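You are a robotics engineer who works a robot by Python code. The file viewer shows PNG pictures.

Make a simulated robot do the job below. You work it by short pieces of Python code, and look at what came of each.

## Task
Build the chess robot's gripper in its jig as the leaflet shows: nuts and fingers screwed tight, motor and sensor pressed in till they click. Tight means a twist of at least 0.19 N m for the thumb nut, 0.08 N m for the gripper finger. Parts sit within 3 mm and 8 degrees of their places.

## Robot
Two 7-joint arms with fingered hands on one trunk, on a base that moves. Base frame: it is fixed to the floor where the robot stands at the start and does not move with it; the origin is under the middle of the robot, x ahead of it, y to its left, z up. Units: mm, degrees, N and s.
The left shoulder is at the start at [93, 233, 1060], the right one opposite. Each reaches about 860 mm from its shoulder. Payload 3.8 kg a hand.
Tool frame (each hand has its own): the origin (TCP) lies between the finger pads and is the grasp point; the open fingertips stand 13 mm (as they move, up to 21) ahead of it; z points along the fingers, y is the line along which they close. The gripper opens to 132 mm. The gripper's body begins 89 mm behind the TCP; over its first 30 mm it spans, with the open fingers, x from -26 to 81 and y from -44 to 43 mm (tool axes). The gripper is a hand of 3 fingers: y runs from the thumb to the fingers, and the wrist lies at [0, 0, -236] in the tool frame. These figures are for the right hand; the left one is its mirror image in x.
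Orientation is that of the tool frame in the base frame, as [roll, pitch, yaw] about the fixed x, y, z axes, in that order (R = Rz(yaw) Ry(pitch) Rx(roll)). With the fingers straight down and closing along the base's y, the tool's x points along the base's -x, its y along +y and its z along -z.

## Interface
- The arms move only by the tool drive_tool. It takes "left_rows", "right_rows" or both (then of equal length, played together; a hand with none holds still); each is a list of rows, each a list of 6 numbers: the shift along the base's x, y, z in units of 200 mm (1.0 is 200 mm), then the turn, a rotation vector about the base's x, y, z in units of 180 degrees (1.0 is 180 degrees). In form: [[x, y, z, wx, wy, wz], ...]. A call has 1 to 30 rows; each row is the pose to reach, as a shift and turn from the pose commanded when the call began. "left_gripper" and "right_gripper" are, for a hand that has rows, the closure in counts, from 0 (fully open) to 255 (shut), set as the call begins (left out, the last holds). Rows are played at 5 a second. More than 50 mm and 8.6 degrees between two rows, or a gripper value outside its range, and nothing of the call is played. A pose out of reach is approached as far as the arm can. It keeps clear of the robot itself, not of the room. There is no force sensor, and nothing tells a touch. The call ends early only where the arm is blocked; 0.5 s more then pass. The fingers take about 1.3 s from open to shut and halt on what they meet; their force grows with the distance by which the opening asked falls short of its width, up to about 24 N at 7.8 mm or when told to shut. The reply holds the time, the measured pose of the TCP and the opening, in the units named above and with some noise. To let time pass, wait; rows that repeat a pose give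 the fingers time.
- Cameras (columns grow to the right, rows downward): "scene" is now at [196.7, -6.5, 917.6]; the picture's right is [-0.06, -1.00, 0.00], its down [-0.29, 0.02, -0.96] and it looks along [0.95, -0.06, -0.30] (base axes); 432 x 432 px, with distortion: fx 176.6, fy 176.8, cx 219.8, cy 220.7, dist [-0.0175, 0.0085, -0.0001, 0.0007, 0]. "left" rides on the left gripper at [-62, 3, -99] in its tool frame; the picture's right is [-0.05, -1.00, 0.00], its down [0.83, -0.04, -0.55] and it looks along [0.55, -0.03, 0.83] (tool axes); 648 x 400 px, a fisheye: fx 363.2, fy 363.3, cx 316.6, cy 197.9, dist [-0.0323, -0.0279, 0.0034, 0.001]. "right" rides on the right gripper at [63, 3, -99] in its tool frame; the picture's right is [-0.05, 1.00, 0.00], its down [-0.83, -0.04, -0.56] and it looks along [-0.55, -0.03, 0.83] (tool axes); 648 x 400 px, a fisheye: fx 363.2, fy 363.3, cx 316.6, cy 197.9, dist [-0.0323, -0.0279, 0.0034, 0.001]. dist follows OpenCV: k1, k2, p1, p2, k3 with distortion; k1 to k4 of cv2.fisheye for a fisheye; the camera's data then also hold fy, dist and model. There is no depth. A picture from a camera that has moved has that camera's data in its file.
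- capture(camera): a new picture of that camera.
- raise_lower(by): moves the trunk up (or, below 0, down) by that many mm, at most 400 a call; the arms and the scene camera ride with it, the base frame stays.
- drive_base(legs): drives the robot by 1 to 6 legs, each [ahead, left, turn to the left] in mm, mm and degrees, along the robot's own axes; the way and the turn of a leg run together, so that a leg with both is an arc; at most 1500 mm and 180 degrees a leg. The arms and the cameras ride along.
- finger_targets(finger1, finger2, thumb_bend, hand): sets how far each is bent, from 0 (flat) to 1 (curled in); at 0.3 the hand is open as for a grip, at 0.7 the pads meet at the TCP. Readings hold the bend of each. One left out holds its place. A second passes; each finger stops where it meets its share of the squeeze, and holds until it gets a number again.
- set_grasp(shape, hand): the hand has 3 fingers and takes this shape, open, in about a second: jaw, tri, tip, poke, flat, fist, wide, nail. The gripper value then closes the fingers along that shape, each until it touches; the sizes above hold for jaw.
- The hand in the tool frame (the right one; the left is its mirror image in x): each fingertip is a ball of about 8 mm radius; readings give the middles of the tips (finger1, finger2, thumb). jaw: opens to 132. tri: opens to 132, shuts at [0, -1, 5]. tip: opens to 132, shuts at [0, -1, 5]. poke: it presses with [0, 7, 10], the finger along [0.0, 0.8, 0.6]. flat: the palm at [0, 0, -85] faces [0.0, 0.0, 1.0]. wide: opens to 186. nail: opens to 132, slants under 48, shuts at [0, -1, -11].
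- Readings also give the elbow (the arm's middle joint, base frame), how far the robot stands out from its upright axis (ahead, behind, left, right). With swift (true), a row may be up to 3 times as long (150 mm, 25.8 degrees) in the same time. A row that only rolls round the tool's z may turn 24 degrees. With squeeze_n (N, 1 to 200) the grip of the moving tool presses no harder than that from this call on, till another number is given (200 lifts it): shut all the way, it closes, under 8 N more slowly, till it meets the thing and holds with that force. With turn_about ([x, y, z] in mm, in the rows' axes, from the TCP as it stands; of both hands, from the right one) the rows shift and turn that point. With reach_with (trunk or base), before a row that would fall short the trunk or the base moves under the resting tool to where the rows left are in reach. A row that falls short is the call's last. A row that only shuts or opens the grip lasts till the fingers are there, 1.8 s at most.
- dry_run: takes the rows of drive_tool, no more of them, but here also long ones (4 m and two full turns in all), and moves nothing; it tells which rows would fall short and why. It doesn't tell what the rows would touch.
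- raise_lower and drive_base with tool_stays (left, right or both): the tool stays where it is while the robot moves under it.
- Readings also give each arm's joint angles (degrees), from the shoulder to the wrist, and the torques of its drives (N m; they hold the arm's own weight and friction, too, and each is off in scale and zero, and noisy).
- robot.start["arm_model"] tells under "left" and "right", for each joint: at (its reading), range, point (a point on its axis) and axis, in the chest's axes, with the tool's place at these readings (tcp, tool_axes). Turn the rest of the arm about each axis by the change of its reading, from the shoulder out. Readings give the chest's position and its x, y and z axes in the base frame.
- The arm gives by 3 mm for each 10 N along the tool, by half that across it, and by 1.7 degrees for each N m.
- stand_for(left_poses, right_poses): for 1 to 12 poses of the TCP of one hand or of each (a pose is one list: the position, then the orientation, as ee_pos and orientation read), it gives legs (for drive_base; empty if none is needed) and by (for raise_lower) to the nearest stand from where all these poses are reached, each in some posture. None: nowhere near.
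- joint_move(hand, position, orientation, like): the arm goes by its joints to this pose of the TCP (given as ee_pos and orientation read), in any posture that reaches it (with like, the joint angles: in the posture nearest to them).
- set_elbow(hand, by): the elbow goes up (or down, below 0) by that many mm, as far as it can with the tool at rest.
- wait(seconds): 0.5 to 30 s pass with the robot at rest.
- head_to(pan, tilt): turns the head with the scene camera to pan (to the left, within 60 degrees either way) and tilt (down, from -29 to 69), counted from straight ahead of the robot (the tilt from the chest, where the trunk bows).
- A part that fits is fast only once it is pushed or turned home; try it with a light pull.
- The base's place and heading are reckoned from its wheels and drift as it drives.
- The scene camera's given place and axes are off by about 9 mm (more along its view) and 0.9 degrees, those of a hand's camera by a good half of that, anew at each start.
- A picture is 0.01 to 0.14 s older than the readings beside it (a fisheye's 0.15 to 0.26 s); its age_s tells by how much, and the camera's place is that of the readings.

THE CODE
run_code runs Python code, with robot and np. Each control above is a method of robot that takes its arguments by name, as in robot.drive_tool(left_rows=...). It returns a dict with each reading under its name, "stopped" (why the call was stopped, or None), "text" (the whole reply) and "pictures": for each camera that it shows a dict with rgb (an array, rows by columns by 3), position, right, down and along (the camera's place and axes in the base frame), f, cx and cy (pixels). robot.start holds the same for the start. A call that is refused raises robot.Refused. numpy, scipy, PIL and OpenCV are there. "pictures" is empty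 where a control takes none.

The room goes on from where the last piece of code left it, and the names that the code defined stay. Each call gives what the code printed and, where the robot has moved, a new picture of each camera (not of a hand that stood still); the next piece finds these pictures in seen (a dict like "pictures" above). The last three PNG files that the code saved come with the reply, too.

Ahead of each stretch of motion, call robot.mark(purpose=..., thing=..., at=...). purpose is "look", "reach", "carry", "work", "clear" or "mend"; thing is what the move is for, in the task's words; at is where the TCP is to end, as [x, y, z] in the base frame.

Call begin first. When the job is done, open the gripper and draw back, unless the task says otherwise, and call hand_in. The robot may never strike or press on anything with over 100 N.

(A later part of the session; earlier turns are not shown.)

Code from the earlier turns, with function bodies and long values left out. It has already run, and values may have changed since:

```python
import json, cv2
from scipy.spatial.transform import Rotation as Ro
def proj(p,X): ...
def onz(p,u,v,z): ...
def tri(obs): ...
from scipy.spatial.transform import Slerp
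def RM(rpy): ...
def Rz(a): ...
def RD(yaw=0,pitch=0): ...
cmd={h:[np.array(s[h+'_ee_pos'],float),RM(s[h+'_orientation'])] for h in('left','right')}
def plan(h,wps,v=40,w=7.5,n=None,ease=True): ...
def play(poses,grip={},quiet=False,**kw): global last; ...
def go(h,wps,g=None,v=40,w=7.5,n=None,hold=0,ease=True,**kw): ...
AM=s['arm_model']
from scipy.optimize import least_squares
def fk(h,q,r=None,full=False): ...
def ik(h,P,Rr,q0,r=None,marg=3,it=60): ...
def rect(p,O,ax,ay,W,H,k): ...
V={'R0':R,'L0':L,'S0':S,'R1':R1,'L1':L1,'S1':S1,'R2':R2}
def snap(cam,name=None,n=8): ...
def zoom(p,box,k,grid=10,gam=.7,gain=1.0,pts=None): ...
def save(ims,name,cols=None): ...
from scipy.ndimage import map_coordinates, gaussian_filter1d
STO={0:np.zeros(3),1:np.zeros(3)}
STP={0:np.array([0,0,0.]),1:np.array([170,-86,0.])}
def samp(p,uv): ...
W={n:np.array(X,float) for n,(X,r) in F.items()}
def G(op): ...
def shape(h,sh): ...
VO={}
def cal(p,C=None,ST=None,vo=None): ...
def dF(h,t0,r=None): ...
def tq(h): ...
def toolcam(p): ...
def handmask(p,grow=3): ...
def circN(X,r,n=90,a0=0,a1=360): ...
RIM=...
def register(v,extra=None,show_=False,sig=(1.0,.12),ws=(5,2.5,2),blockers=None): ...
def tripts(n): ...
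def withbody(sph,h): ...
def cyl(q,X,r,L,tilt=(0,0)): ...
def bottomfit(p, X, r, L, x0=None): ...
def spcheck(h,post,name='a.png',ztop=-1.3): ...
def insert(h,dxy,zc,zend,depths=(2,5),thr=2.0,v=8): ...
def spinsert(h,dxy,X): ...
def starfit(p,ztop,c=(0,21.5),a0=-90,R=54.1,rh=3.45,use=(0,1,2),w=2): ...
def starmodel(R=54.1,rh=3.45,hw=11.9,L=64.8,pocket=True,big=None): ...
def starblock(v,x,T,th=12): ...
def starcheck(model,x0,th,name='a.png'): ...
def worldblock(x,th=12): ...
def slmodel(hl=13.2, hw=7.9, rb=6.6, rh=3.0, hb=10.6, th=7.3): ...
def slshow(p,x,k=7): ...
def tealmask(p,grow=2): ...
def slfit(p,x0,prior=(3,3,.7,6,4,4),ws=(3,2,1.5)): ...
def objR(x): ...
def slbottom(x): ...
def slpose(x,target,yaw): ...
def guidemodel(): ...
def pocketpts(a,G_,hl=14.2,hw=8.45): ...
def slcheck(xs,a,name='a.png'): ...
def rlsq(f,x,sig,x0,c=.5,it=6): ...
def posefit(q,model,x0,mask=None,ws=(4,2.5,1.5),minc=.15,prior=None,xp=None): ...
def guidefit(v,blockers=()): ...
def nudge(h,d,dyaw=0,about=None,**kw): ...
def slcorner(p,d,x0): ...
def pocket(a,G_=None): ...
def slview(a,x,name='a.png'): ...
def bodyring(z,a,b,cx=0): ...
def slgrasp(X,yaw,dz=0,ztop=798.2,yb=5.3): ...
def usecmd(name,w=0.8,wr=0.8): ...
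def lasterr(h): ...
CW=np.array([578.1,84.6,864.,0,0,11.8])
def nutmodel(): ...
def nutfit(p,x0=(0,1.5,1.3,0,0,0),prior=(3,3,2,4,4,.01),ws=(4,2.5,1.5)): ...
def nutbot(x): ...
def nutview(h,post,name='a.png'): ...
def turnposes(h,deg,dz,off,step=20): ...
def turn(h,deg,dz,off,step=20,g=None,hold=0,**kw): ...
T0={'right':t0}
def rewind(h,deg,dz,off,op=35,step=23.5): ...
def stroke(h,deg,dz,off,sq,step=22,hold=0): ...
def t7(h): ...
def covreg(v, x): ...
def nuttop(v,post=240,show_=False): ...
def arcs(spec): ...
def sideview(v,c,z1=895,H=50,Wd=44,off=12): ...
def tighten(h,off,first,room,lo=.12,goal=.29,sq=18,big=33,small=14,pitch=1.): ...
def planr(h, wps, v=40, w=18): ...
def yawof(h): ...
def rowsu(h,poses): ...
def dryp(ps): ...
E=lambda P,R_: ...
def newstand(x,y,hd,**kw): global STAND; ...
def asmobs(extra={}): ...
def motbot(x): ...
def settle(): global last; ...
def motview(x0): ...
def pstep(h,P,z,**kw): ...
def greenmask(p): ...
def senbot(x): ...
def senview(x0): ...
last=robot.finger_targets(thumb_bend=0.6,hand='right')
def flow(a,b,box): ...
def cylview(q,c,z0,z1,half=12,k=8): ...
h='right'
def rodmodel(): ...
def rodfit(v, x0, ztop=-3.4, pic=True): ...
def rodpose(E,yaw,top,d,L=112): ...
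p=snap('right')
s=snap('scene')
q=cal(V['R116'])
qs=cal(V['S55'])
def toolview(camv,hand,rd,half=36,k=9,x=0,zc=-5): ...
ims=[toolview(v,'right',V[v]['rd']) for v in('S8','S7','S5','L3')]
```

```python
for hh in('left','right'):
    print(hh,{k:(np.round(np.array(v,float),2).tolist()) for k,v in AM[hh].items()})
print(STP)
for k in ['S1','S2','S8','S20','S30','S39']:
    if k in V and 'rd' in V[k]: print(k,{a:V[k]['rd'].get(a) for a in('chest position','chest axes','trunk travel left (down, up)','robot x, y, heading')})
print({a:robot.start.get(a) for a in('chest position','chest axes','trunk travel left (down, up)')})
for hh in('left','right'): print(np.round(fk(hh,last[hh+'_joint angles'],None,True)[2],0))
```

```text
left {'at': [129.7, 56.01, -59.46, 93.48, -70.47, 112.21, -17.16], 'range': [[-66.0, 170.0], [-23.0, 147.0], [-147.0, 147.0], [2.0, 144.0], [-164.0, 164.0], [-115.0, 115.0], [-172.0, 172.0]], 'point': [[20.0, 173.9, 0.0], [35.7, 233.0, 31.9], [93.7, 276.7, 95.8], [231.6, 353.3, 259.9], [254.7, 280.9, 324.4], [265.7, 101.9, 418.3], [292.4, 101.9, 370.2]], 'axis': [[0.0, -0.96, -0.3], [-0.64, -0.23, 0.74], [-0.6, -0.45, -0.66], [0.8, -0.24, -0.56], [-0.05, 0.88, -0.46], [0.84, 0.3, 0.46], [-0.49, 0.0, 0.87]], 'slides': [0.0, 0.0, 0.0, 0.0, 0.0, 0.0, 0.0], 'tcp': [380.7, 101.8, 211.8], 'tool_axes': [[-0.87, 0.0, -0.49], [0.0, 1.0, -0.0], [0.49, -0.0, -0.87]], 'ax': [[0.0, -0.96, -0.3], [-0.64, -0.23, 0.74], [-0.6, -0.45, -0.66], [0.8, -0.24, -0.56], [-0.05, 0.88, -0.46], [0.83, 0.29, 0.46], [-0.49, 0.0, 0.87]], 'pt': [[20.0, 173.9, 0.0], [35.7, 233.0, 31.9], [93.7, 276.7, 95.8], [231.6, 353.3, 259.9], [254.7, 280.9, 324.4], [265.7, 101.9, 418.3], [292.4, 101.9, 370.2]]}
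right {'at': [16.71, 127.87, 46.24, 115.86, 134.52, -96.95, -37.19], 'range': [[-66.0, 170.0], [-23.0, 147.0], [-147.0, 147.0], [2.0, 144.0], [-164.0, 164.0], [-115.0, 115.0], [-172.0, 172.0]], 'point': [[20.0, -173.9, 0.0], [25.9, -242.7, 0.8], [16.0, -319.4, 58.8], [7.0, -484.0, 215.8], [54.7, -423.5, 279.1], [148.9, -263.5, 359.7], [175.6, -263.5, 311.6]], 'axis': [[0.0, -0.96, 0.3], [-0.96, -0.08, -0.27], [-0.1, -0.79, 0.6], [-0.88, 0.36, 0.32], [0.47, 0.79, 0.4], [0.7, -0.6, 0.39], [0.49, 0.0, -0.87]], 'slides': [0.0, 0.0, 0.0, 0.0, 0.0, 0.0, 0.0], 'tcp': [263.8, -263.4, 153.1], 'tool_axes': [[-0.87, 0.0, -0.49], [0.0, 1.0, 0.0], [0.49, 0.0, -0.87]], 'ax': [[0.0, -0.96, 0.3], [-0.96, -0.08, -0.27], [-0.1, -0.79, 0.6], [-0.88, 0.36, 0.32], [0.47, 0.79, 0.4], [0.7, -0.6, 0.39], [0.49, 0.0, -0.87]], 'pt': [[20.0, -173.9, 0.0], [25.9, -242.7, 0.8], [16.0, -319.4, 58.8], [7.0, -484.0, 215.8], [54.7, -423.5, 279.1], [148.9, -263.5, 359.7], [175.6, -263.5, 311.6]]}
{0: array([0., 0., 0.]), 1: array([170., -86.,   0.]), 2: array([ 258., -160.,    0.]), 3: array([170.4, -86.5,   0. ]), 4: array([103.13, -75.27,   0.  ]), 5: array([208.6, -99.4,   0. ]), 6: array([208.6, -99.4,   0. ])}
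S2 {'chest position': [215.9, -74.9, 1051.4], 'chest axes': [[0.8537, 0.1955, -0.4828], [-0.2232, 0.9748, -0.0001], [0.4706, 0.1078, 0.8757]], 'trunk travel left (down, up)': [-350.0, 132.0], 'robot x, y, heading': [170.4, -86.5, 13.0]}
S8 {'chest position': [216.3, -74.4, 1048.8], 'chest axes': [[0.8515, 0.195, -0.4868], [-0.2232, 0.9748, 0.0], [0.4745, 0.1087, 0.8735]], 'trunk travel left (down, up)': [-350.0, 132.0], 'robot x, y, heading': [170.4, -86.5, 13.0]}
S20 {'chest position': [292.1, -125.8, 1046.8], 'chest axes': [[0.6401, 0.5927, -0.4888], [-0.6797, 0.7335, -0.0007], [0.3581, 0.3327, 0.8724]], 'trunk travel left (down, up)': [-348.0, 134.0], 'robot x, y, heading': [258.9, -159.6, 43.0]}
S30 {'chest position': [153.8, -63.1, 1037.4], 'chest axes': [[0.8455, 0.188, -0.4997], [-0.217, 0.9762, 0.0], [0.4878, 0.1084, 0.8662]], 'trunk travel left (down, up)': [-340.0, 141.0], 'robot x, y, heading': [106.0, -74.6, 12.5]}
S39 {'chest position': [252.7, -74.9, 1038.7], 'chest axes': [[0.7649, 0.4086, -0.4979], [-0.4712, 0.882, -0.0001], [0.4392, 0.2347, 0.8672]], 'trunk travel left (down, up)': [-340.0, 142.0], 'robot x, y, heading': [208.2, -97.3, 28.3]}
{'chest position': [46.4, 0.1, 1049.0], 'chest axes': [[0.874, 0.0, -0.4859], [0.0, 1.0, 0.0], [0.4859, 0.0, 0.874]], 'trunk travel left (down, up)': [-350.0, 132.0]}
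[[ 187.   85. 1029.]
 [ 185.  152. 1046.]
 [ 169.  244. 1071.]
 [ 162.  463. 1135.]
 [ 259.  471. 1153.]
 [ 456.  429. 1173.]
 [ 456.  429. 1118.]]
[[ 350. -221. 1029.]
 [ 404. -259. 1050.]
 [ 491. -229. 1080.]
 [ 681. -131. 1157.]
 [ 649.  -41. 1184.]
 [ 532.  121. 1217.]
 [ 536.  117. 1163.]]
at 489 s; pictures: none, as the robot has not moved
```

```python
def fake(x,y,hd,dz=0):
    b=last['robot x, y, heading'];Z=Rz(hd-b[2]);c=Z.apply(np.array(last['chest position'])-[b[0],b[1],0])+[x,y,dz]
    return {'chest position':c,'chest axes':Z.apply(np.array(last['chest axes']))}
def RS(az):   # right hand level, fingers pointing along az, tool x up
    z=Rz(az).apply([1,0,0.]);x=np.array([0,0,1.]);return Ro.from_matrix(np.stack([x,np.cross(z,x),z],1))
def simpath(h,wps,q0,r,start,n=12):
    q=np.array(q0,float);P0,R0=start;lo,hi=np.array(AM[h]['range']).T
    for name,P,Rr in wps:
        sl=Slerp([0,1],Ro.concatenate([R0,Rr]));me=0;mm=99
        for u in np.arange(1,n+1)/n:
            q,e,el=ik(h,P0+(np.array(P)-P0)*u,sl(u),q,r);me=max(me,e);mm=min(mm,np.minimum(q-lo,hi-q).min())
        print(name,np.round(q,0),'err %.1f margin %.0f'%(me,mm),'elbow',np.round(el,0),'turn %.0f'%np.degrees((Rr*R0.inv()).magnitude()));P0,R0=np.array(P,float),Rr
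    return q
# rod as a solid of revolution, fitted to its outline in several pictures
PROF=np.array([(4,4.53),(8,4.53),(12,4.53),(16,4.53)]+[(s_,3.75) for s_ in range(23,76,4)]+[(s_,7.3) for s_ in range(84,103,3)]+[(108.5,2.8),(110.5,2.8)])
RINGS=[(0,2.6,-1),(104,7.3,1),(112,2.6,1)]
def rodpts(q,top,d):
    C=top+PROF[:,:1]*d;v=C-q['position'];n=np.cross(v,d);n/=np.linalg.norm(n,axis=1)[:,None]
    return np.vstack([C+n*PROF[:,1:],C-n*PROF[:,1:]]),np.vstack([n,-n])
def edges2(q,P,Nn,d,w,mask=None,minc=.2):
    uv=proj(q,P);dd=proj(q,P+.2*Nn)-uv;tt=proj(q,P+.2*d)-uv
    n=np.stack([tt[:,1],-tt[:,0]],1);n/=np.linalg.norm(n,axis=1)[:,None]+1e-12;n*=np.sign((n*dd).sum(1))[:,None]
    t=np.linspace(-w,w,int(8*w)+1);S_=uv[:,None]+n[:,None]*t[None,:,None];tg=np.stack([-n[:,1],n[:,0]],1)[:,None]
    I=np.mean([np.sqrt(np.maximum(samp(q,S_+k*tg),0)) for k in(-1,0,1)],0)
    g=gaussian_filter1d(I,2.5,axis=1,order=1,mode='nearest')*4;Gm=np.linalg.norm(g,axis=2)
    k=(Gm*np.exp(-.5*(t/w)**2)).argmax(1);st=Gm[np.arange(len(k)),k]
    H,Wd=q['rgb'].shape[:2];ok=(k>0)&(k<len(t)-1)&(st>minc)&(uv[:,0]>4)&(uv[:,0]<Wd-5)&(uv[:,1]>4)&(uv[:,1]<H-5)
    if mask is not None: ok&=mask[np.clip(uv[:,1].astype(int),0,H-1),np.clip(uv[:,0].astype(int),0,Wd-1)]==0
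    return uv+n*t[k][:,None],n,ok
def rodlat(views,top,d,ws=(3,2,1.5),sig=(5,3)):
    d=d/np.linalg.norm(d);a=np.cross(d,[.3,.5,.8]);a/=np.linalg.norm(a);b=np.cross(d,a);x=np.zeros(4)
    def T(x):
        dd=d+np.radians(x[2])*a+np.radians(x[3])*b;dd/=np.linalg.norm(dd);return top+54*d+x[0]*a+x[1]*b-54*dd,dd
    for w in ws:
        E=[edges2(q,*rodpts(q,*T(x)),T(x)[1],w,m) for q,m in views]
        o=least_squares(lambda y:np.concatenate([((proj(q,rodpts(q,*T(y))[0])-e[0])*e[1]).sum(1)[e[2]] for (q,m),e in zip(views,E)]+[.4*y/np.repeat(sig,2)]),x,loss='cauchy',f_scale=.4);x=o.x
    print('n',[int(e[2].sum()) for e in E],'med',np.median(np.abs(o.fun)).round(2));return T(x)
def rodshow(q,top,d,k=5,pad=12):
    a=np.cross(d,[.3,.5,.8]);a/=np.linalg.norm(a);b=np.cross(d,a);an=np.radians(np.arange(0,360,20))[:,None];U=np.cos(an)*a+np.sin(an)*b
    P=np.vstack([rodpts(q,top,d)[0]]+[top+s_*d+r_*U for s_,r_ in((0,2.4),(18.7,4.53),(81.5,7.4),(104,7.3),(112,2.6))]);uv=proj(q,P)
    H,Wd=q['rgb'].shape[:2];x0,y0=np.maximum(uv.min(0)-pad,0).astype(int);x1,y1=np.minimum(uv.max(0)+pad,[Wd,H]).astype(int)
    return zoom(q,(x0,y0,x1,y1),k,20,gain=1.6,gam=.6,pts=uv)
dL=np.array([.2066,.9446,.255]);tL=np.array([565,-154.3,784.])
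tL,dL=rodlat([(q,None),(qs,None)],tL,dL);print(tL,dL,tL+54*dL)
save([rodshow(q,tL,dL,9),rodshow(qs,tL,dL,7)],'a.png')
print('floor',[np.round(onz(q,u,v,0),0) for u,v in((590,335),(645,250),(560,370),(620,290))])
xg=-dL;yg=np.cross([0,0,-1.],xg);yg/=np.linalg.norm(yg);Rg=Ro.from_matrix(np.stack([xg,yg,np.cross(xg,yg)],1));Pg=tL+54*dL+5*Rg.apply([0,0,1])
rf=fake(107,-151.8,28.3);st=(cmd[h][0]-115*Rz(28.3).apply([1,0,0]),cmd[h][1])
simpath(h,[('hover',Pg-50*Rg.apply([0,0,1]),Rg),('grip',Pg,Rg),('lift',Pg+[0,0,100],Rg),('up',[590,-60,950],RS(55)),('A',[606,91,920],RS(55)),('f2',[659,-41,847],RS(65)),('B',[558,106,920],RS(62)),('f3',[722,-28,847],RS(55)),('C',[569,57,920],RS(65))],last['right_joint angles'],rf,st)
```

```text
n [54, 46] med 0.25
[ 564.65 -154.24  784.08] [0.21 0.94 0.25] [ 576.08 -103.29  797.85]
floor [array([ -839., -2651.,     0.]), array([   35., -2592.,     0.]), array([-1308., -2667.,     0.]), array([ -342., -2579.,     0.])]
hover [109.  88. -72. 135.  92. -70. -66.] err 0.0 margin 9 elbow [ 583. -470. 1098.] turn 120
grip [104.  84. -76. 133.  83. -66. -63.] err 0.0 margin 9 elbow [ 595. -453. 1074.] turn 0
lift [115.  87. -69. 131. 100. -76. -67.] err 0.1 margin 11 elbow [ 585. -459. 1115.] turn 0
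up [ 130.   83. -144.  141.  -65.  -72. -129.] err 105.2 margin 3 elbow [ 589. -447. 1121.] turn 166
A [ 142.   43. -138.  133.  -18.  -90. -125.] err 49.3 margin 3 elbow [ 589. -219. 1169.] turn 0
f2 [ 124.   75. -144.  127.  -66.  -69. -119.] err 0.3 margin 3 elbow [ 609. -409. 1099.] turn 10
B [ 130.   50. -123.  136.  -25.  -84. -141.] err 0.0 margin 4 elbow [ 614. -255. 1115.] turn 3
f3 [ 122.   71. -138.  121.  -52.  -70. -121.] err 0.0 margin 8 elbow [ 615. -389. 1093.] turn 7
C [ 136.   56. -137.  141.  -36.  -82. -133.] err 0.3 margin 3 elbow [ 612. -294. 1144.] turn 10
at 489 s; pictures: a.png
```

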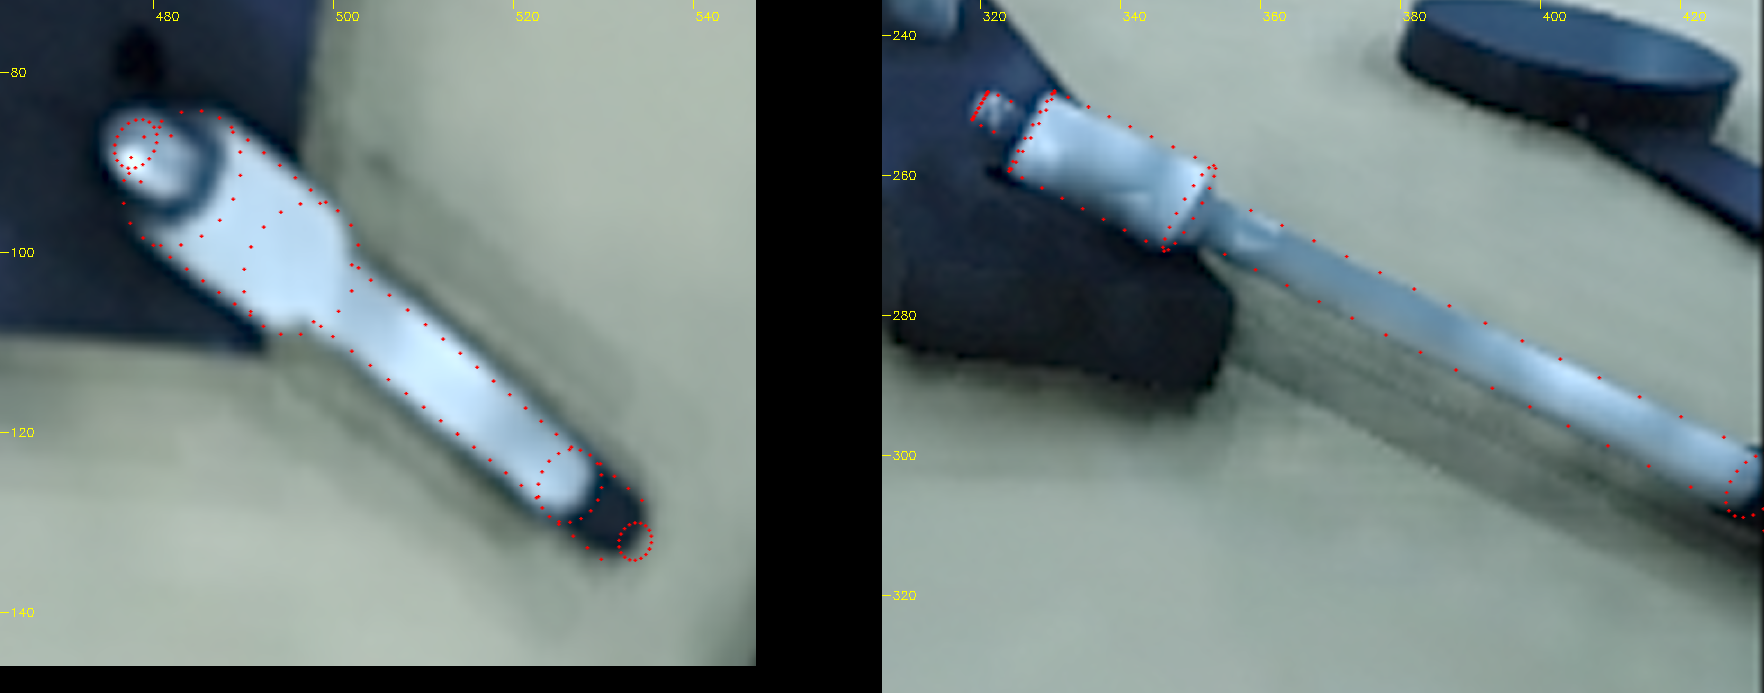

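```python
rng=np.random.default_rng(0)
def sols(h,P,Rr,r,n=60):
    lo,hi=np.array(AM[h]['range']).T;out=[]
    for i in range(n):
        q,e,el=ik(h,np.array(P,float),Rr,rng.uniform(lo+10,hi-10),r,marg=8,it=80)
        if e<1: out.append((np.minimum(q-lo,hi-q).min(),q,el))
    return out
for stand in [(107,-151.8,28.3),(60,-177,28.3)]:
    rf=fake(*stand);print(stand)
    S=sols(h,[606,91,920],RS(55),rf,80)
    for m,q_,el in sorted(S,key=lambda a:(a[2][2]))[::2]: print(' m %.0f'%m,np.round(q_,0),np.round(el,0))
```

```text
(107, -151.8, 28.3)
 m 12 [ 39.  -1. -12. 132.   5. -50.  85.] [ 331. -265.  711.]
 m 12 [ 40.   6. -16. 132.   1. -50.  95.] [ 362. -289.  712.]
 m 12 [ 38.  -6. -10. 132.   7. -51.  78.] [ 310. -247.  713.]
 m 12 [ 37. -11.  -7. 132.  10. -52.  71.] [ 290. -230.  718.]
 m 10 [ 37. -13.  -6. 132.  11. -52.  68.] [ 283. -223.  721.]
 m 9 [ 37. -14.  -6. 132.  11. -52.  67.] [ 280. -220.  722.]
 m 8 [ 37. -15.  -5. 132.  11. -52.  66.] [ 276. -217.  723.]
 m 8 [ 37. -15.  -5. 132.  11. -52.  66.] [ 276. -217.  723.]
 m 12 [ 46.  22. -25. 132.  -8. -51. 119.] [ 438. -337.  736.]
 m 11 [ 49.  28. -28. 133. -11. -52. 128.] [ 464. -350.  752.]
 m 11 [ 49.  28. -29. 133. -11. -52. 129.] [ 468. -351.  754.]
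 m 11 [ 58.  42. -41. 133. -18. -57. 150.] [ 532. -374.  810.]
 m 11 [ 64.  47. -47. 133. -20. -59. 158.] [ 556. -378.  840.]
 m 8 [ 84.  58. -70. 134. 156.  67.   1.] [ 607. -368.  935.]
 m 8 [ 84.  58. -71. 134. 156.  67.   1.] [ 607. -368.  936.]
 m 8 [ 84.  58. -71. 134. 156.  67.   1.] [ 607. -368.  936.]
 m 9 [ 103.   60.  -92.  134.  -25.  -74. -163.] [ 626. -341. 1012.]
 m 9 [ 103.   60.  -92.  134.  -25.  -74. -163.] [ 626. -341. 1012.]
 m 10 [ 111.   60. -101.  134.  -25.  -77. -157.] [ 628. -326. 1042.]
 m 10 [ 137.   48. -131.  134.  -21.  -88. -132.] [ 605. -246. 1145.]
 m 11 [ 139.   46. -134.  133.  -20.  -88. -130.] [ 599. -237. 1154.]
 m 8 [ 143.   42. -139.  133.  -18.  -90. -124.] [ 586. -215. 1172.]
(60, -177, 28.3)
 m 22 [ 47.   4. -10. 122.   7. -47.  90.] [ 338. -285.  723.]
 m 22 [ 47.   6. -11. 122.   6. -47.  93.] [ 348. -293.  724.]
 m 22 [ 49.  13. -15. 122.   3. -46. 103.] [ 374. -313.  731.]
 m 22 [ 49.  13. -15. 122.   2. -46. 103.] [ 376. -315.  732.]
 m 8 [ 45. -15.   2. 122.  15. -51.  64.] [ 267. -217.  733.]
 m 8 [ 45. -15.   2. 122.  15. -51.  63.] [ 265. -216.  734.]
 m 8 [ 46. -15.   2. 122.  15. -51.  63.] [ 265. -216.  734.]
 m 21 [ 50.  17. -18. 123.   0. -46. 110.] [ 393. -327.  738.]
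 m 21 [ 53.  26. -24. 123.  -5. -46. 124.] [ 431. -352.  759.]
 m 21 [ 60.  38. -35. 123. -12. -49. 144.] [ 483. -378.  804.]
 m 8 [ 70.  49. -49. 124. -18. -53. 164.] [ 530. -391.  867.]
 m 8 [ 70.  49. -49. 124. -18. -53. 164.] [ 530. -391.  868.]
 m 9 [ 101.   60.  -87.  124.  -23.  -64. -163.] [ 578. -369. 1005.]
 m 10 [ 102.   60.  -88.  124.  -24.  -64. -162.] [ 579. -366. 1011.]
 m 12 [ 105.   60.  -91.  124.  -24.  -65. -160.] [ 580. -362. 1021.]
 m 8 [107.  60. -94. 124. 156.  66.  22.] [ 580. -359. 1028.]
 m 8 [107.  60. -94. 124. 156.  66.  22.] [ 580. -359. 1028.]
 m 8 [107.  60. -94. 124. 156.  66.  22.] [ 580. -359. 1029.]
 m 8 [107.  60. -94. 124. 156.  66.  22.] [ 580. -359. 1029.]
 m 14 [ 107.   60.  -95.  124.  -24.  -66. -158.] [ 580. -358. 1031.]
 m 8 [ 118.   58. -107.  124.  156.   70.   32.] [ 580. -337. 1071.]
 m 20 [ 128.   55. -119.  124.  -23.  -73. -139.] [ 573. -310. 1110.]
 m 20 [ 133.   52. -126.  124.  -22.  -76. -134.] [ 566. -293. 1130.]
at 489 s; pictures: none, as the robot has not moved
```

```python
for stand in [(110,-120,10),(90,-130,12)]:
    rf=fake(*stand);print(stand);b=last['robot x, y, heading'];Z=Rz(stand[2]-b[2])
    mv=lambda c:(Z.apply(c[0]-[b[0],b[1],0])+[stand[0],stand[1],0],Z*c[1])
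    st=mv(cmd[h]);print(st[0],mv(cmd['left'])[0])
    simpath(h,[('hover',Pg-50*Rg.apply([0,0,1]),Rg),('grip',Pg,Rg),('lift',Pg+[0,0,100],Rg),('up',[590,20,950],RS(58)),('A',[606,91,920],RS(58)),('back',[570,30,950],RS(58)),('f2',[659,-41,847],RS(65)),('B',[558,106,920],RS(62)),('f3',[722,-28,847],RS(55)),('C',[569,57,920],RS(60))],last['right_joint angles'],rf,st)
    simpath('left',[('A',[606,91,990],RD(190)),('B',[558,106,965],RD(190)),('C',[569,57,965],RD(190))],last['left_joint angles'],rf,mv(cmd['left']))
```

```text
(110, -120, 10)
[499.42 -35.18 981.31] [509.84 301.22 935.  ]
hover [114.  66. -73. 121.  92. -73. -75.] err 0.0 margin 12 elbow [ 538. -471. 1079.] turn 102
grip [110.  62. -77. 120.  85. -70. -74.] err 0.0 margin 23 elbow [ 546. -458. 1052.] turn 0
lift [119.  64. -70. 118.  99. -78. -76.] err 0.1 margin 24 elbow [ 540. -458. 1102.] turn 0
up [ 153.   37. -144.  135.  -31.  -81. -115.] err 4.1 margin 3 elbow [ 519. -298. 1219.] turn 168
A [ 148.   27. -137.  122.  -24.  -78. -115.] err 0.1 margin 4 elbow [ 525. -242. 1184.] turn 0
back [ 153.   35. -141.  137.  -27.  -84. -117.] err 0.1 margin 6 elbow [ 518. -282. 1217.] turn 0
f2 [ 131.   51. -144.  115.  -64.  -68. -108.] err 0.2 margin 3 elbow [ 558. -393. 1112.] turn 7
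B [ 139.   32. -125.  126.  -26.  -75. -129.] err 0.0 margin 4 elbow [ 547. -270. 1146.] turn 3
f3 [ 129.   48. -139.  108.  -51.  -66. -110.] err 0.0 margin 8 elbow [ 562. -375. 1102.] turn 7
C [ 139.   39. -129.  132.  -31.  -77. -129.] err 0.0 margin 9 elbow [ 552. -310. 1150.] turn 5
A [138.  61. -82.  91. -67.  97. 152.] err 0.0 margin 18 elbow [ 402.  304. 1177.] turn 81
B [136.  69. -82. 106. -67.  94. 157.] err 0.0 margin 15 elbow [ 374.  340. 1170.] turn 0
C [137.  61. -82. 102. -67.  93. 161.] err 0.0 margin 11 elbow [ 403.  304. 1175.] turn 0
(90, -130, 12)
[476.22 -31.64 981.31] [474.9  304.91 935.  ]
hover [113.  66. -73. 118.  93. -74. -77.] err 0.0 margin 12 elbow [ 529. -470. 1078.] turn 104
grip [109.  63. -77. 116.  86. -70. -76.] err 0.0 margin 26 elbow [ 536. -457. 1052.] turn 0
lift [119.  65. -71. 115.  99. -78. -78.] err 0.1 margin 27 elbow [ 530. -457. 1101.] turn 0
up [ 141.   51. -130.  133.  -32.  -69. -129.] err 0.1 margin 3 elbow [ 532. -373. 1169.] turn 168
A [ 136.   39. -125.  120.  -28.  -69. -128.] err 0.1 margin 12 elbow [ 542. -305. 1138.] turn 0
back [ 141.   48. -128.  135.  -29.  -73. -132.] err 0.1 margin 9 elbow [ 534. -355. 1167.] turn 0
f2 [ 127.   56. -138.  113.  -66.  -62. -108.] err 0.0 margin 9 elbow [ 544. -415. 1099.] turn 7
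B [ 136.   36. -122.  124.  -27.  -71. -132.] err 0.0 margin 10 elbow [ 541. -290. 1133.] turn 3
f3 [ 125.   52. -133.  105.  -53.  -61. -111.] err 0.0 margin 14 elbow [ 550. -394. 1089.] turn 7
C [ 135.   43. -126.  129.  -32.  -73. -132.] err 0.0 margin 14 elbow [ 544. -332. 1136.] turn 5
A [138.  57. -83.  84. -69.  98. 146.] err 0.0 margin 17 elbow [ 384.  284. 1175.] turn 79
B [136.  65. -82.  99. -68.  94. 152.] err 0.0 margin 17 elbow [ 355.  323. 1168.] turn 0
C [137.  57. -82.  95. -68.  94. 156.] err 0.0 margin 16 elbow [ 382.  288. 1172.] turn 0
at 489 s; pictures: none, as the robot has not moved
```

```python
Ph=Pg-48*Rg.apply([0,0,1])
robot.mark(purpose='mend',thing='gripper finger',at=Ph.tolist())
newstand(90,-130,12)
shape(h,'nail')
print(cmd)
ps=plan(h,[(Ph+[-25,10,50],Rz(15)*Rg),(Ph,Rg)],v=30,w=8);ps+=[ps[-1]]*2
if dryp({h:ps}):
    play({h:ps},{h:G(24)})
    p=snap('right');usecmd(p['name']);s=snap('scene');l=snap('left')
    save([zoom(cal(p),(0,0,648,400),2,0,gain=1.3,pts=proj(cal(p),rodpts(cal(p),tL,dL)[0]))],'a.png')
    save([zoom(cal(s),(110,130,330,300),6,0,gain=1.8,gam=.6,pts=proj(cal(s),np.vstack([circN(RIM[:3],RIM[4],60)[0],rodpts(cal(s),tL,dL)[0]])))],'b.png')
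```

```text
t 490.9 stopped None
  left [473.8, 307.1, 935.9] [179.9, 0.0, -68.8] open 43.0 q [122.9, 97.8, -77.8, 109.1, -72.0, 95.7, 49.5] err [0. 0. 0.]
  right [475.6, -29.4, 982.5] [175.4, -3.8, -0.2] open 0.0 q [135.1, 38.0, -65.8, 102.6, 108.9, -105.3, -160.3] err [0. 0. 0.]
[93.5, -131.0, 11.7] [136.6, -121.5, 1037.9] [535.0, 280.0, 592.0, 315.0]
{'left': [array([474.26, 305.86, 935.  ]), Rotation.from_matrix(array([[ 0.36, -0.93, -0.  ],
                            [-0.93, -0.36, -0.  ],
                            [ 0.  ,  0.  , -1.  ]]))], 'right': [array([476.06, -30.64, 981.31]), Rotation.from_matrix(array([[ 1.  , -0.01,  0.06],
                            [-0.  , -1.  , -0.08],
                            [ 0.06,  0.08, -0.99]]))]}
every row is in reach
t 495.6 stopped None
  right [571.7, -112.6, 840.4] [179.9, 14.5, -102.9] open 23.9 q [114.6, 66.5, -75.0, 118.1, 93.3, -72.9, -77.3] err [-1.98  1.39  0.97]
R117 tcp [ 571.91 -113.65  840.4 ] err [-1.77  0.34  0.98] rot err [-0.3   0.17 -0.27] tips [[12.1, 20.0, -10.7], [-11.8, 20.6, -11.1], [-0.2, -20.2, -12.3]] 23.9
S56
L45 tcp [475.11 305.26 933.82] err [ 0.85 -0.6  -1.18] rot err [-0.07  0.11  0.14] tips [[-11.8, 30.4, 5.9], [12.3, 29.6, 4.9], [-0.2, -31.2, 4.4]] 43.0
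at 496 s; pictures: scene, right, left, a.png, b.png
```

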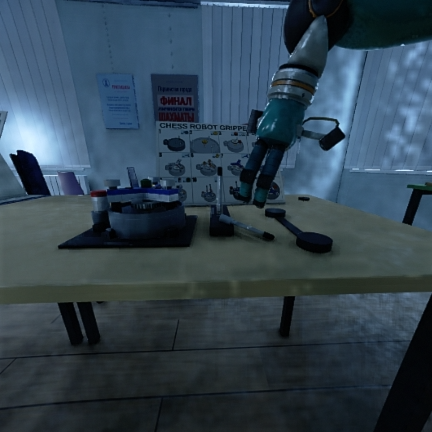

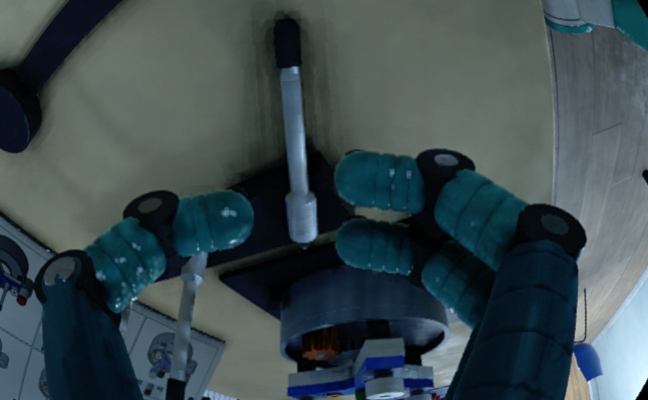

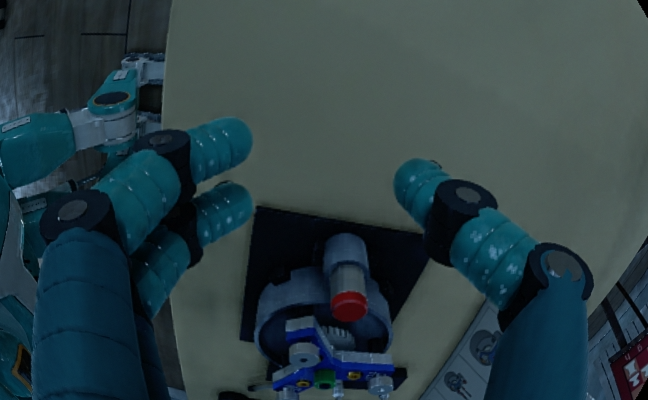

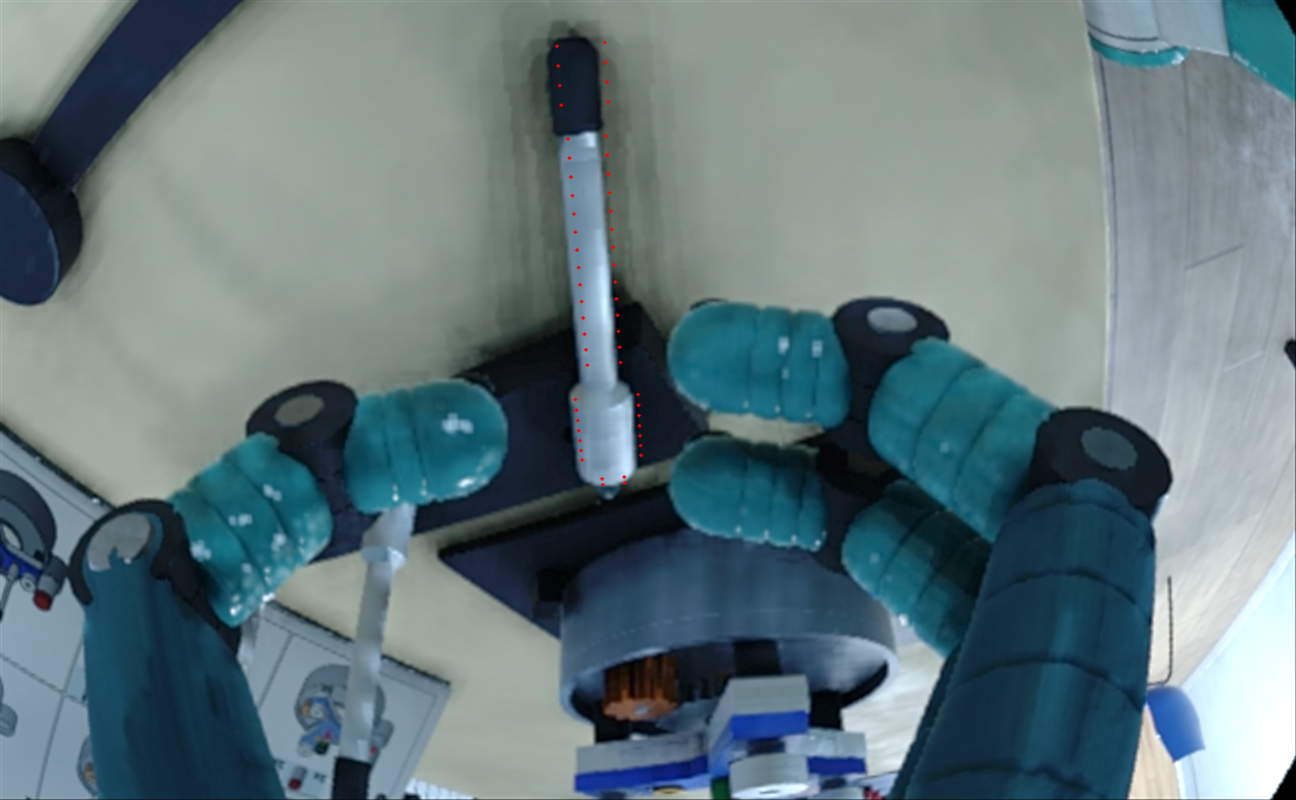

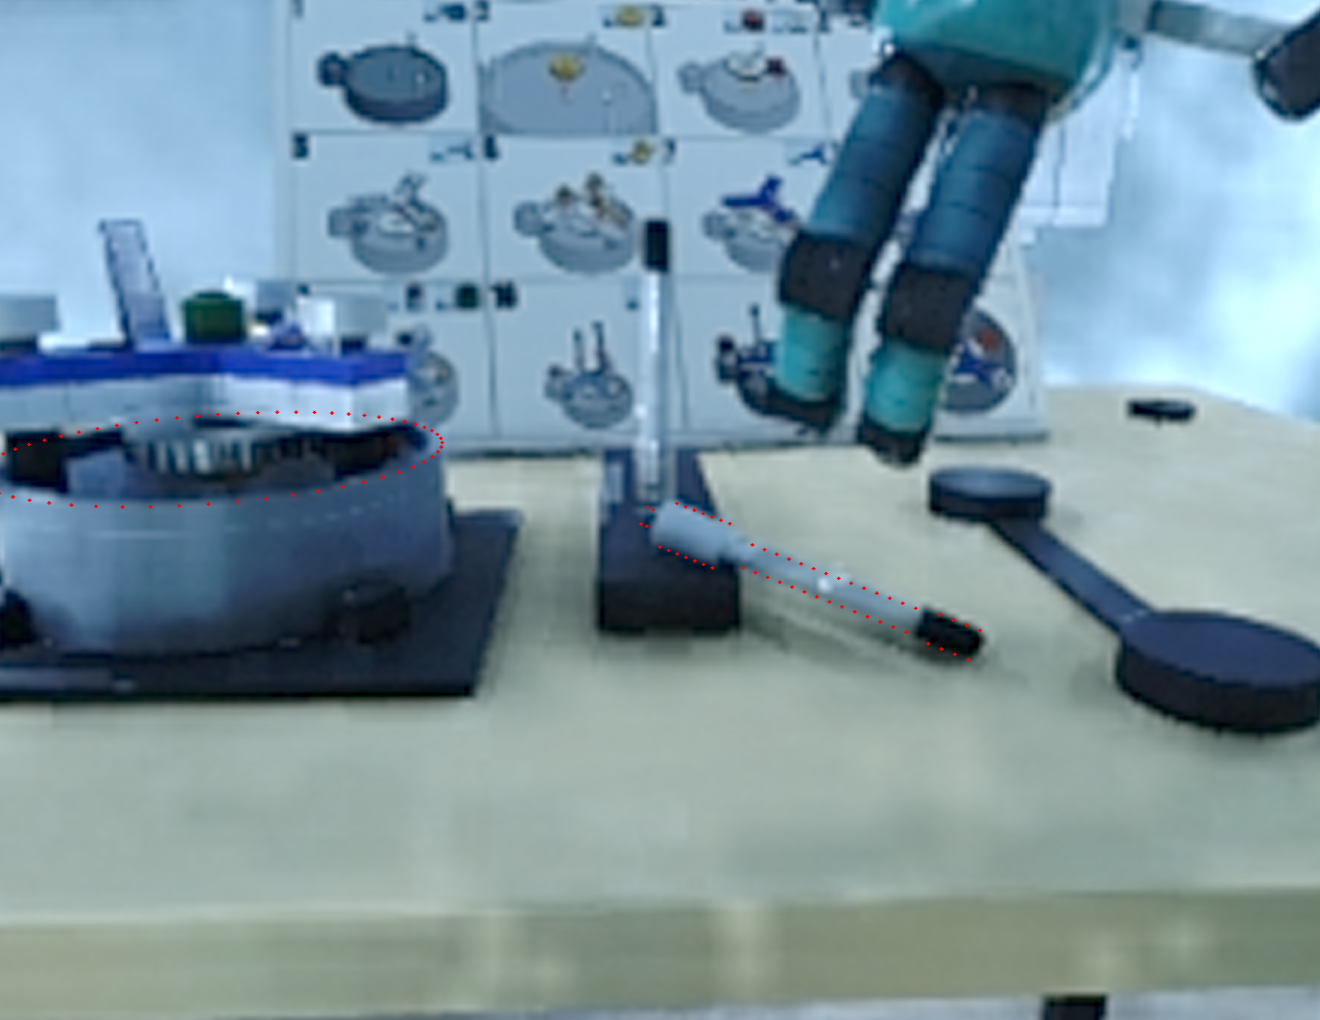

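```python
def ringpts(q,top,d,s_,r_,side,n=7,span=50):
    # points of the ring at s_ that face the camera (side 0), or of its outline toward -d / +d (side -1 / +1)
    C=top+s_*d;v=q['position']-C;al=v@d;v=v-al*d;v/=np.linalg.norm(v);b=np.cross(d,v)
    if side!=0 and al*side>0: v=-v
    an=np.radians(np.linspace(-span,span,n))[:,None];U=np.cos(an)*v+np.sin(an)*b
    return C+r_*U,np.cross(d,U)
def rod5(views,top,d,ws=(4,2.5,1.5),sig=(5,5,3),rings=((18.7,4.5,0),(104,7.2,1),(0.,2.6,-1))):
    d=d/np.linalg.norm(d);a=np.cross(d,[.3,.5,.8]);a/=np.linalg.norm(a);b=np.cross(d,a);x=np.zeros(5)
    def T(x):
        dd=d+np.radians(x[3])*a+np.radians(x[4])*b;dd/=np.linalg.norm(dd);return top+54*d+x[0]*a+x[1]*b+x[2]*d-54*dd,dd
    def pts(q,tp,dd):
        P,N=rodpts(q,tp,dd);Tn=np.tile(dd,(len(P),1))
        for rg in rings:
            p_,t_=ringpts(q,tp,dd,*rg);P=np.vstack([P,p_]);N=np.vstack([N,np.tile(dd,(len(p_),1))]);Tn=np.vstack([Tn,t_])
        return P,N,Tn
    for w in ws:
        E=[edges2(q,*pts(q,*T(x)),w,m) for q,m in views]
        o=least_squares(lambda y:np.concatenate([((proj(q,pts(q,*T(y))[0])-e[0])*e[1]).sum(1)[e[2]] for (q,m),e in zip(views,E)]+[.4*y/np.repeat(sig,(2,1,2))]),x,loss='cauchy',f_scale=.4);x=o.x
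    print('n',[int(e[2].sum()) for e in E],'med',np.median(np.abs(o.fun)).round(2));return T(x)
t=toolcam(V['R117']);P0,R0=cmd[h]
tt,dt=rod5([(t,handmask(V['R117']))],R0.inv().apply(tL+[1.4,0,0]-P0),R0.inv().apply(dL));print('tool',tt,dt,tt+54*dt)
register('S56',sig=(3,.1),ws=(3,2,1.5))
t2,d2=rod5([(cal(V['R117']),handmask(V['R117'])),(cal(V['S56']),None)],tL+[1.4,0,0],dL,ws=(2.5,1.5));print('world',t2,d2,'tool',R0.inv().apply(t2+54*d2-P0),R0.inv().apply(d2))
save([rodshow(t,tt,dt,4,20),rodshow(cal(V['S56']),t2,d2,10)],'a.png')
```

```text
n [74] med 0.23
tool [54.81 -0.87 29.82] [-0.99 -0.    0.11] [ 1.12 -1.13 35.6 ]
S56 reg [-2.95 -1.7   0.2   0.01 -0.06 -0.  ] n 131 med px 0.26
n [67, 75] med 0.26
world [ 566.17 -154.68  783.92] [0.21 0.94 0.27] tool [ 0.13 -1.42 42.38] [-1.    0.   -0.01]
at 496 s; pictures: a.png
```

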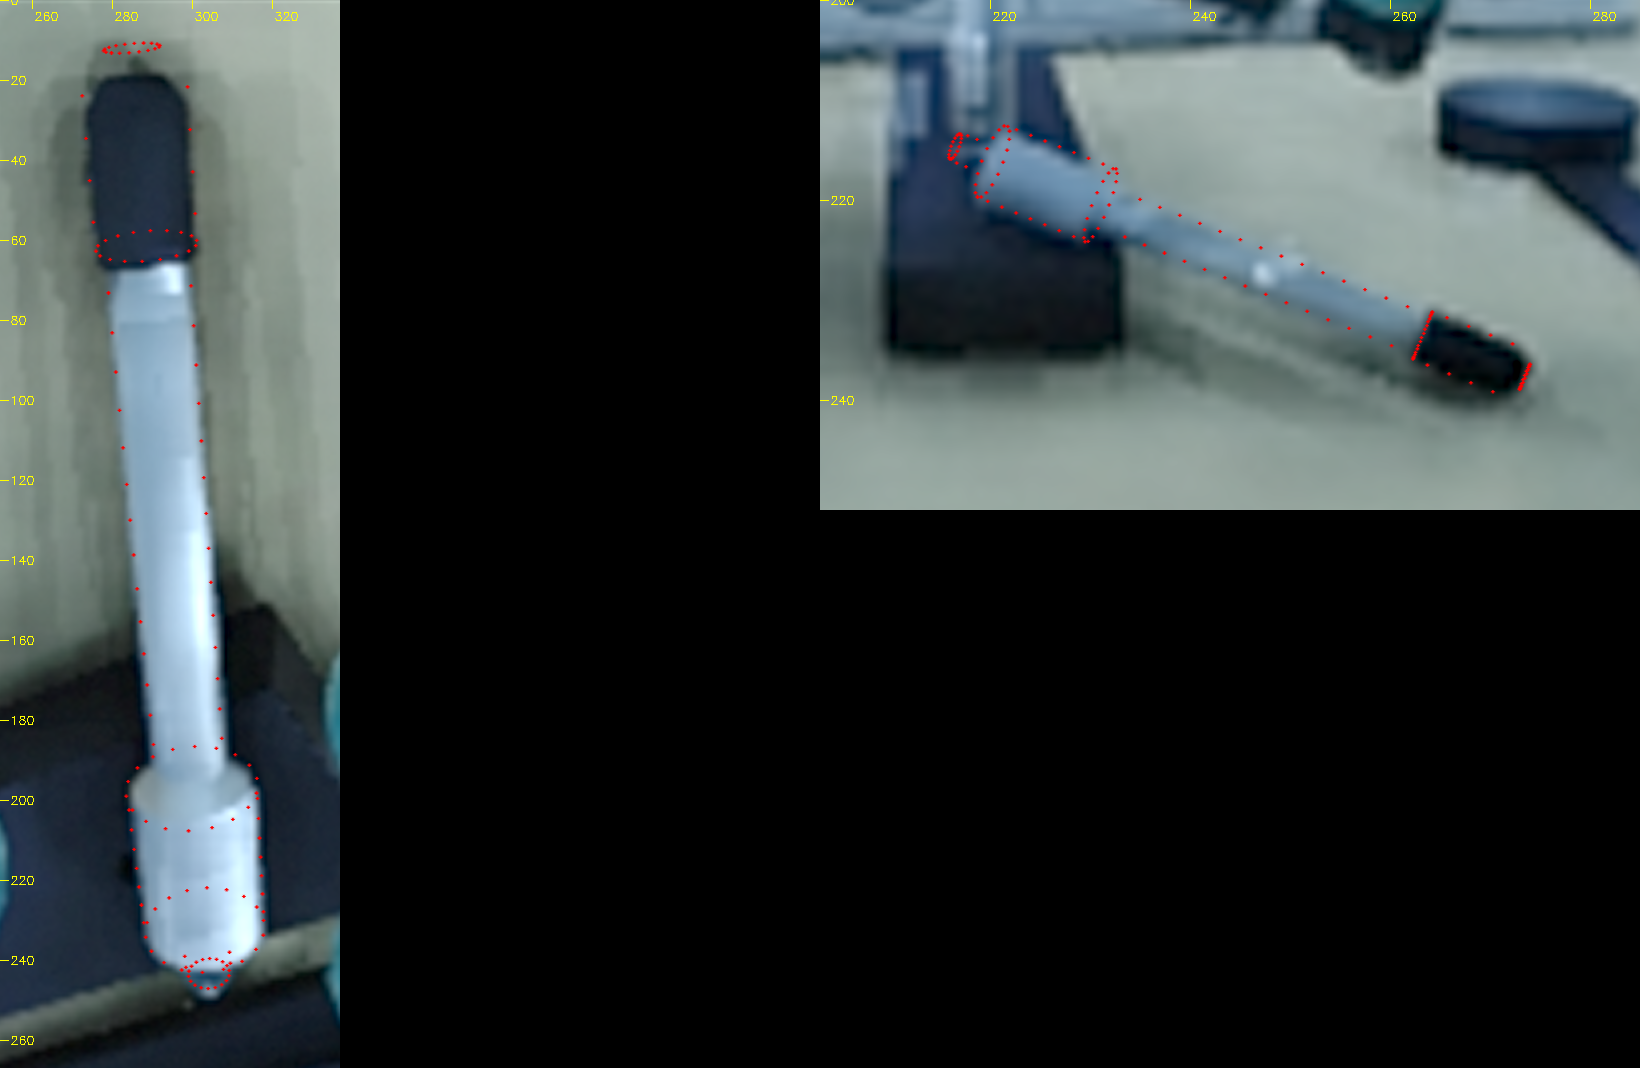

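```python
P0,R0=cmd[h];P=P0+R0.apply([0,-1.4,47.8])
robot.mark(purpose='mend',thing='gripper finger',at=P.tolist())
T0[h]=tq(h)
go(h,[(P0+R0.apply([0,-1.4,28]),None),(P,None)],v=14,hold=2);print('F',dF(h,T0[h]))
p=snap('right');usecmd(p['name']);s=snap('scene');VO[s['name']]=VO['S56'].copy();register(s['name'],sig=(3,.1),ws=(3,2,1.5))
qs=cal(s);t=toolcam(p)
def xzview(q,P,Rr,y=0,x0=-70,x1=70,z0=-35,z1=25,k=8):
    im=rect(q,P+Rr.apply([x0,y,z0]),Rr.apply([1,0,0]),Rr.apply([0,0,1]),x1-x0,z1-z0,k);im=np.ascontiguousarray((255*np.clip(1.8*im/255.,0,1)**.6).astype(np.uint8))
    for z in range(z0+5,z1,5): cv2.line(im,(0,(z-z0)*k),(10,(z-z0)*k),(255,255,0),1);cv2.putText(im,str(z),(12,(z-z0)*k+4),0,.4,(255,255,0),1)
    for x in range(x0+10,x1,10): cv2.line(im,((x-x0)*k,0),((x-x0)*k,10),(255,255,0),1)
    return im
save([zoom(t,(200,0,420,330),3,20,gain=1.6,gam=.6,pts=proj(t,rodpts(t,np.array([54,0,-5.]),np.array([-1.,0,0]))[0])),xzview(qs,*cmd[h],y=10)],'a.png')
```

```text
t 497.1 stopped None
  right [575.9, -102.1, 794.4] [179.8, 14.4, -102.7] open 23.9 q [110.2, 62.7, -77.3, 116.0, 87.2, -69.6, -76.5] err [-1.81  0.31  1.19]
F -0.7671240610202701
R118 tcp [ 575.36 -101.63  793.38] err [-2.35  0.77  0.18] rot err [-0.25  0.16 -0.16] tips [[12.1, 20.0, -10.7], [-11.8, 20.6, -11.1], [-0.2, -20.2, -12.3]] 23.9
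S57
S57 reg [-2.99 -1.73  0.24  0.01 -0.05 -0.  ] n 135 med px 0.26
at 497 s; pictures: scene, right
```

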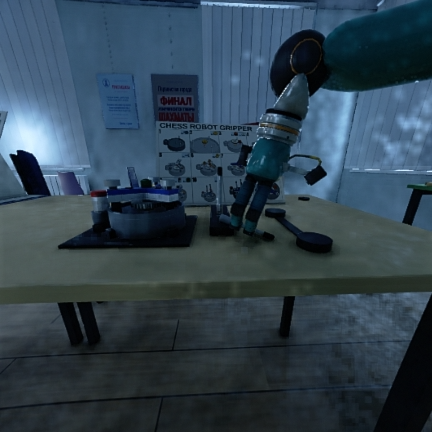

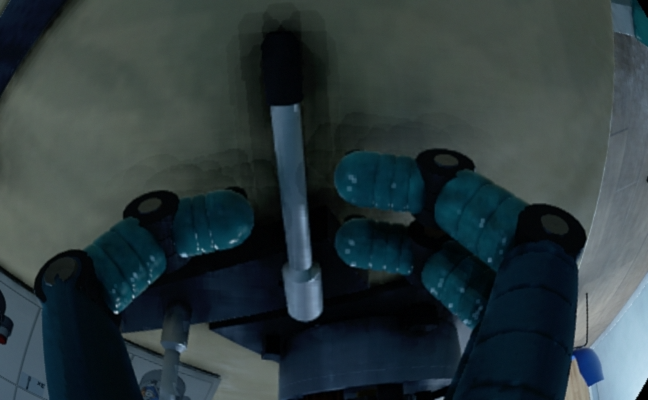

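```python
save([xzview(qs,*cmd[h],y=10,k=10),xzview(qs,*cmd[h],y=0,k=10)],'a.png',1)
save([zoom(t,(200,0,420,330),3,20,gain=1.6,gam=.6,pts=proj(t,rodpts(t,np.array([54,0,-5.]),np.array([-1.,0,0]))[0]))],'b.png')
```

```text
at 497 s; pictures: a.png, b.png
```

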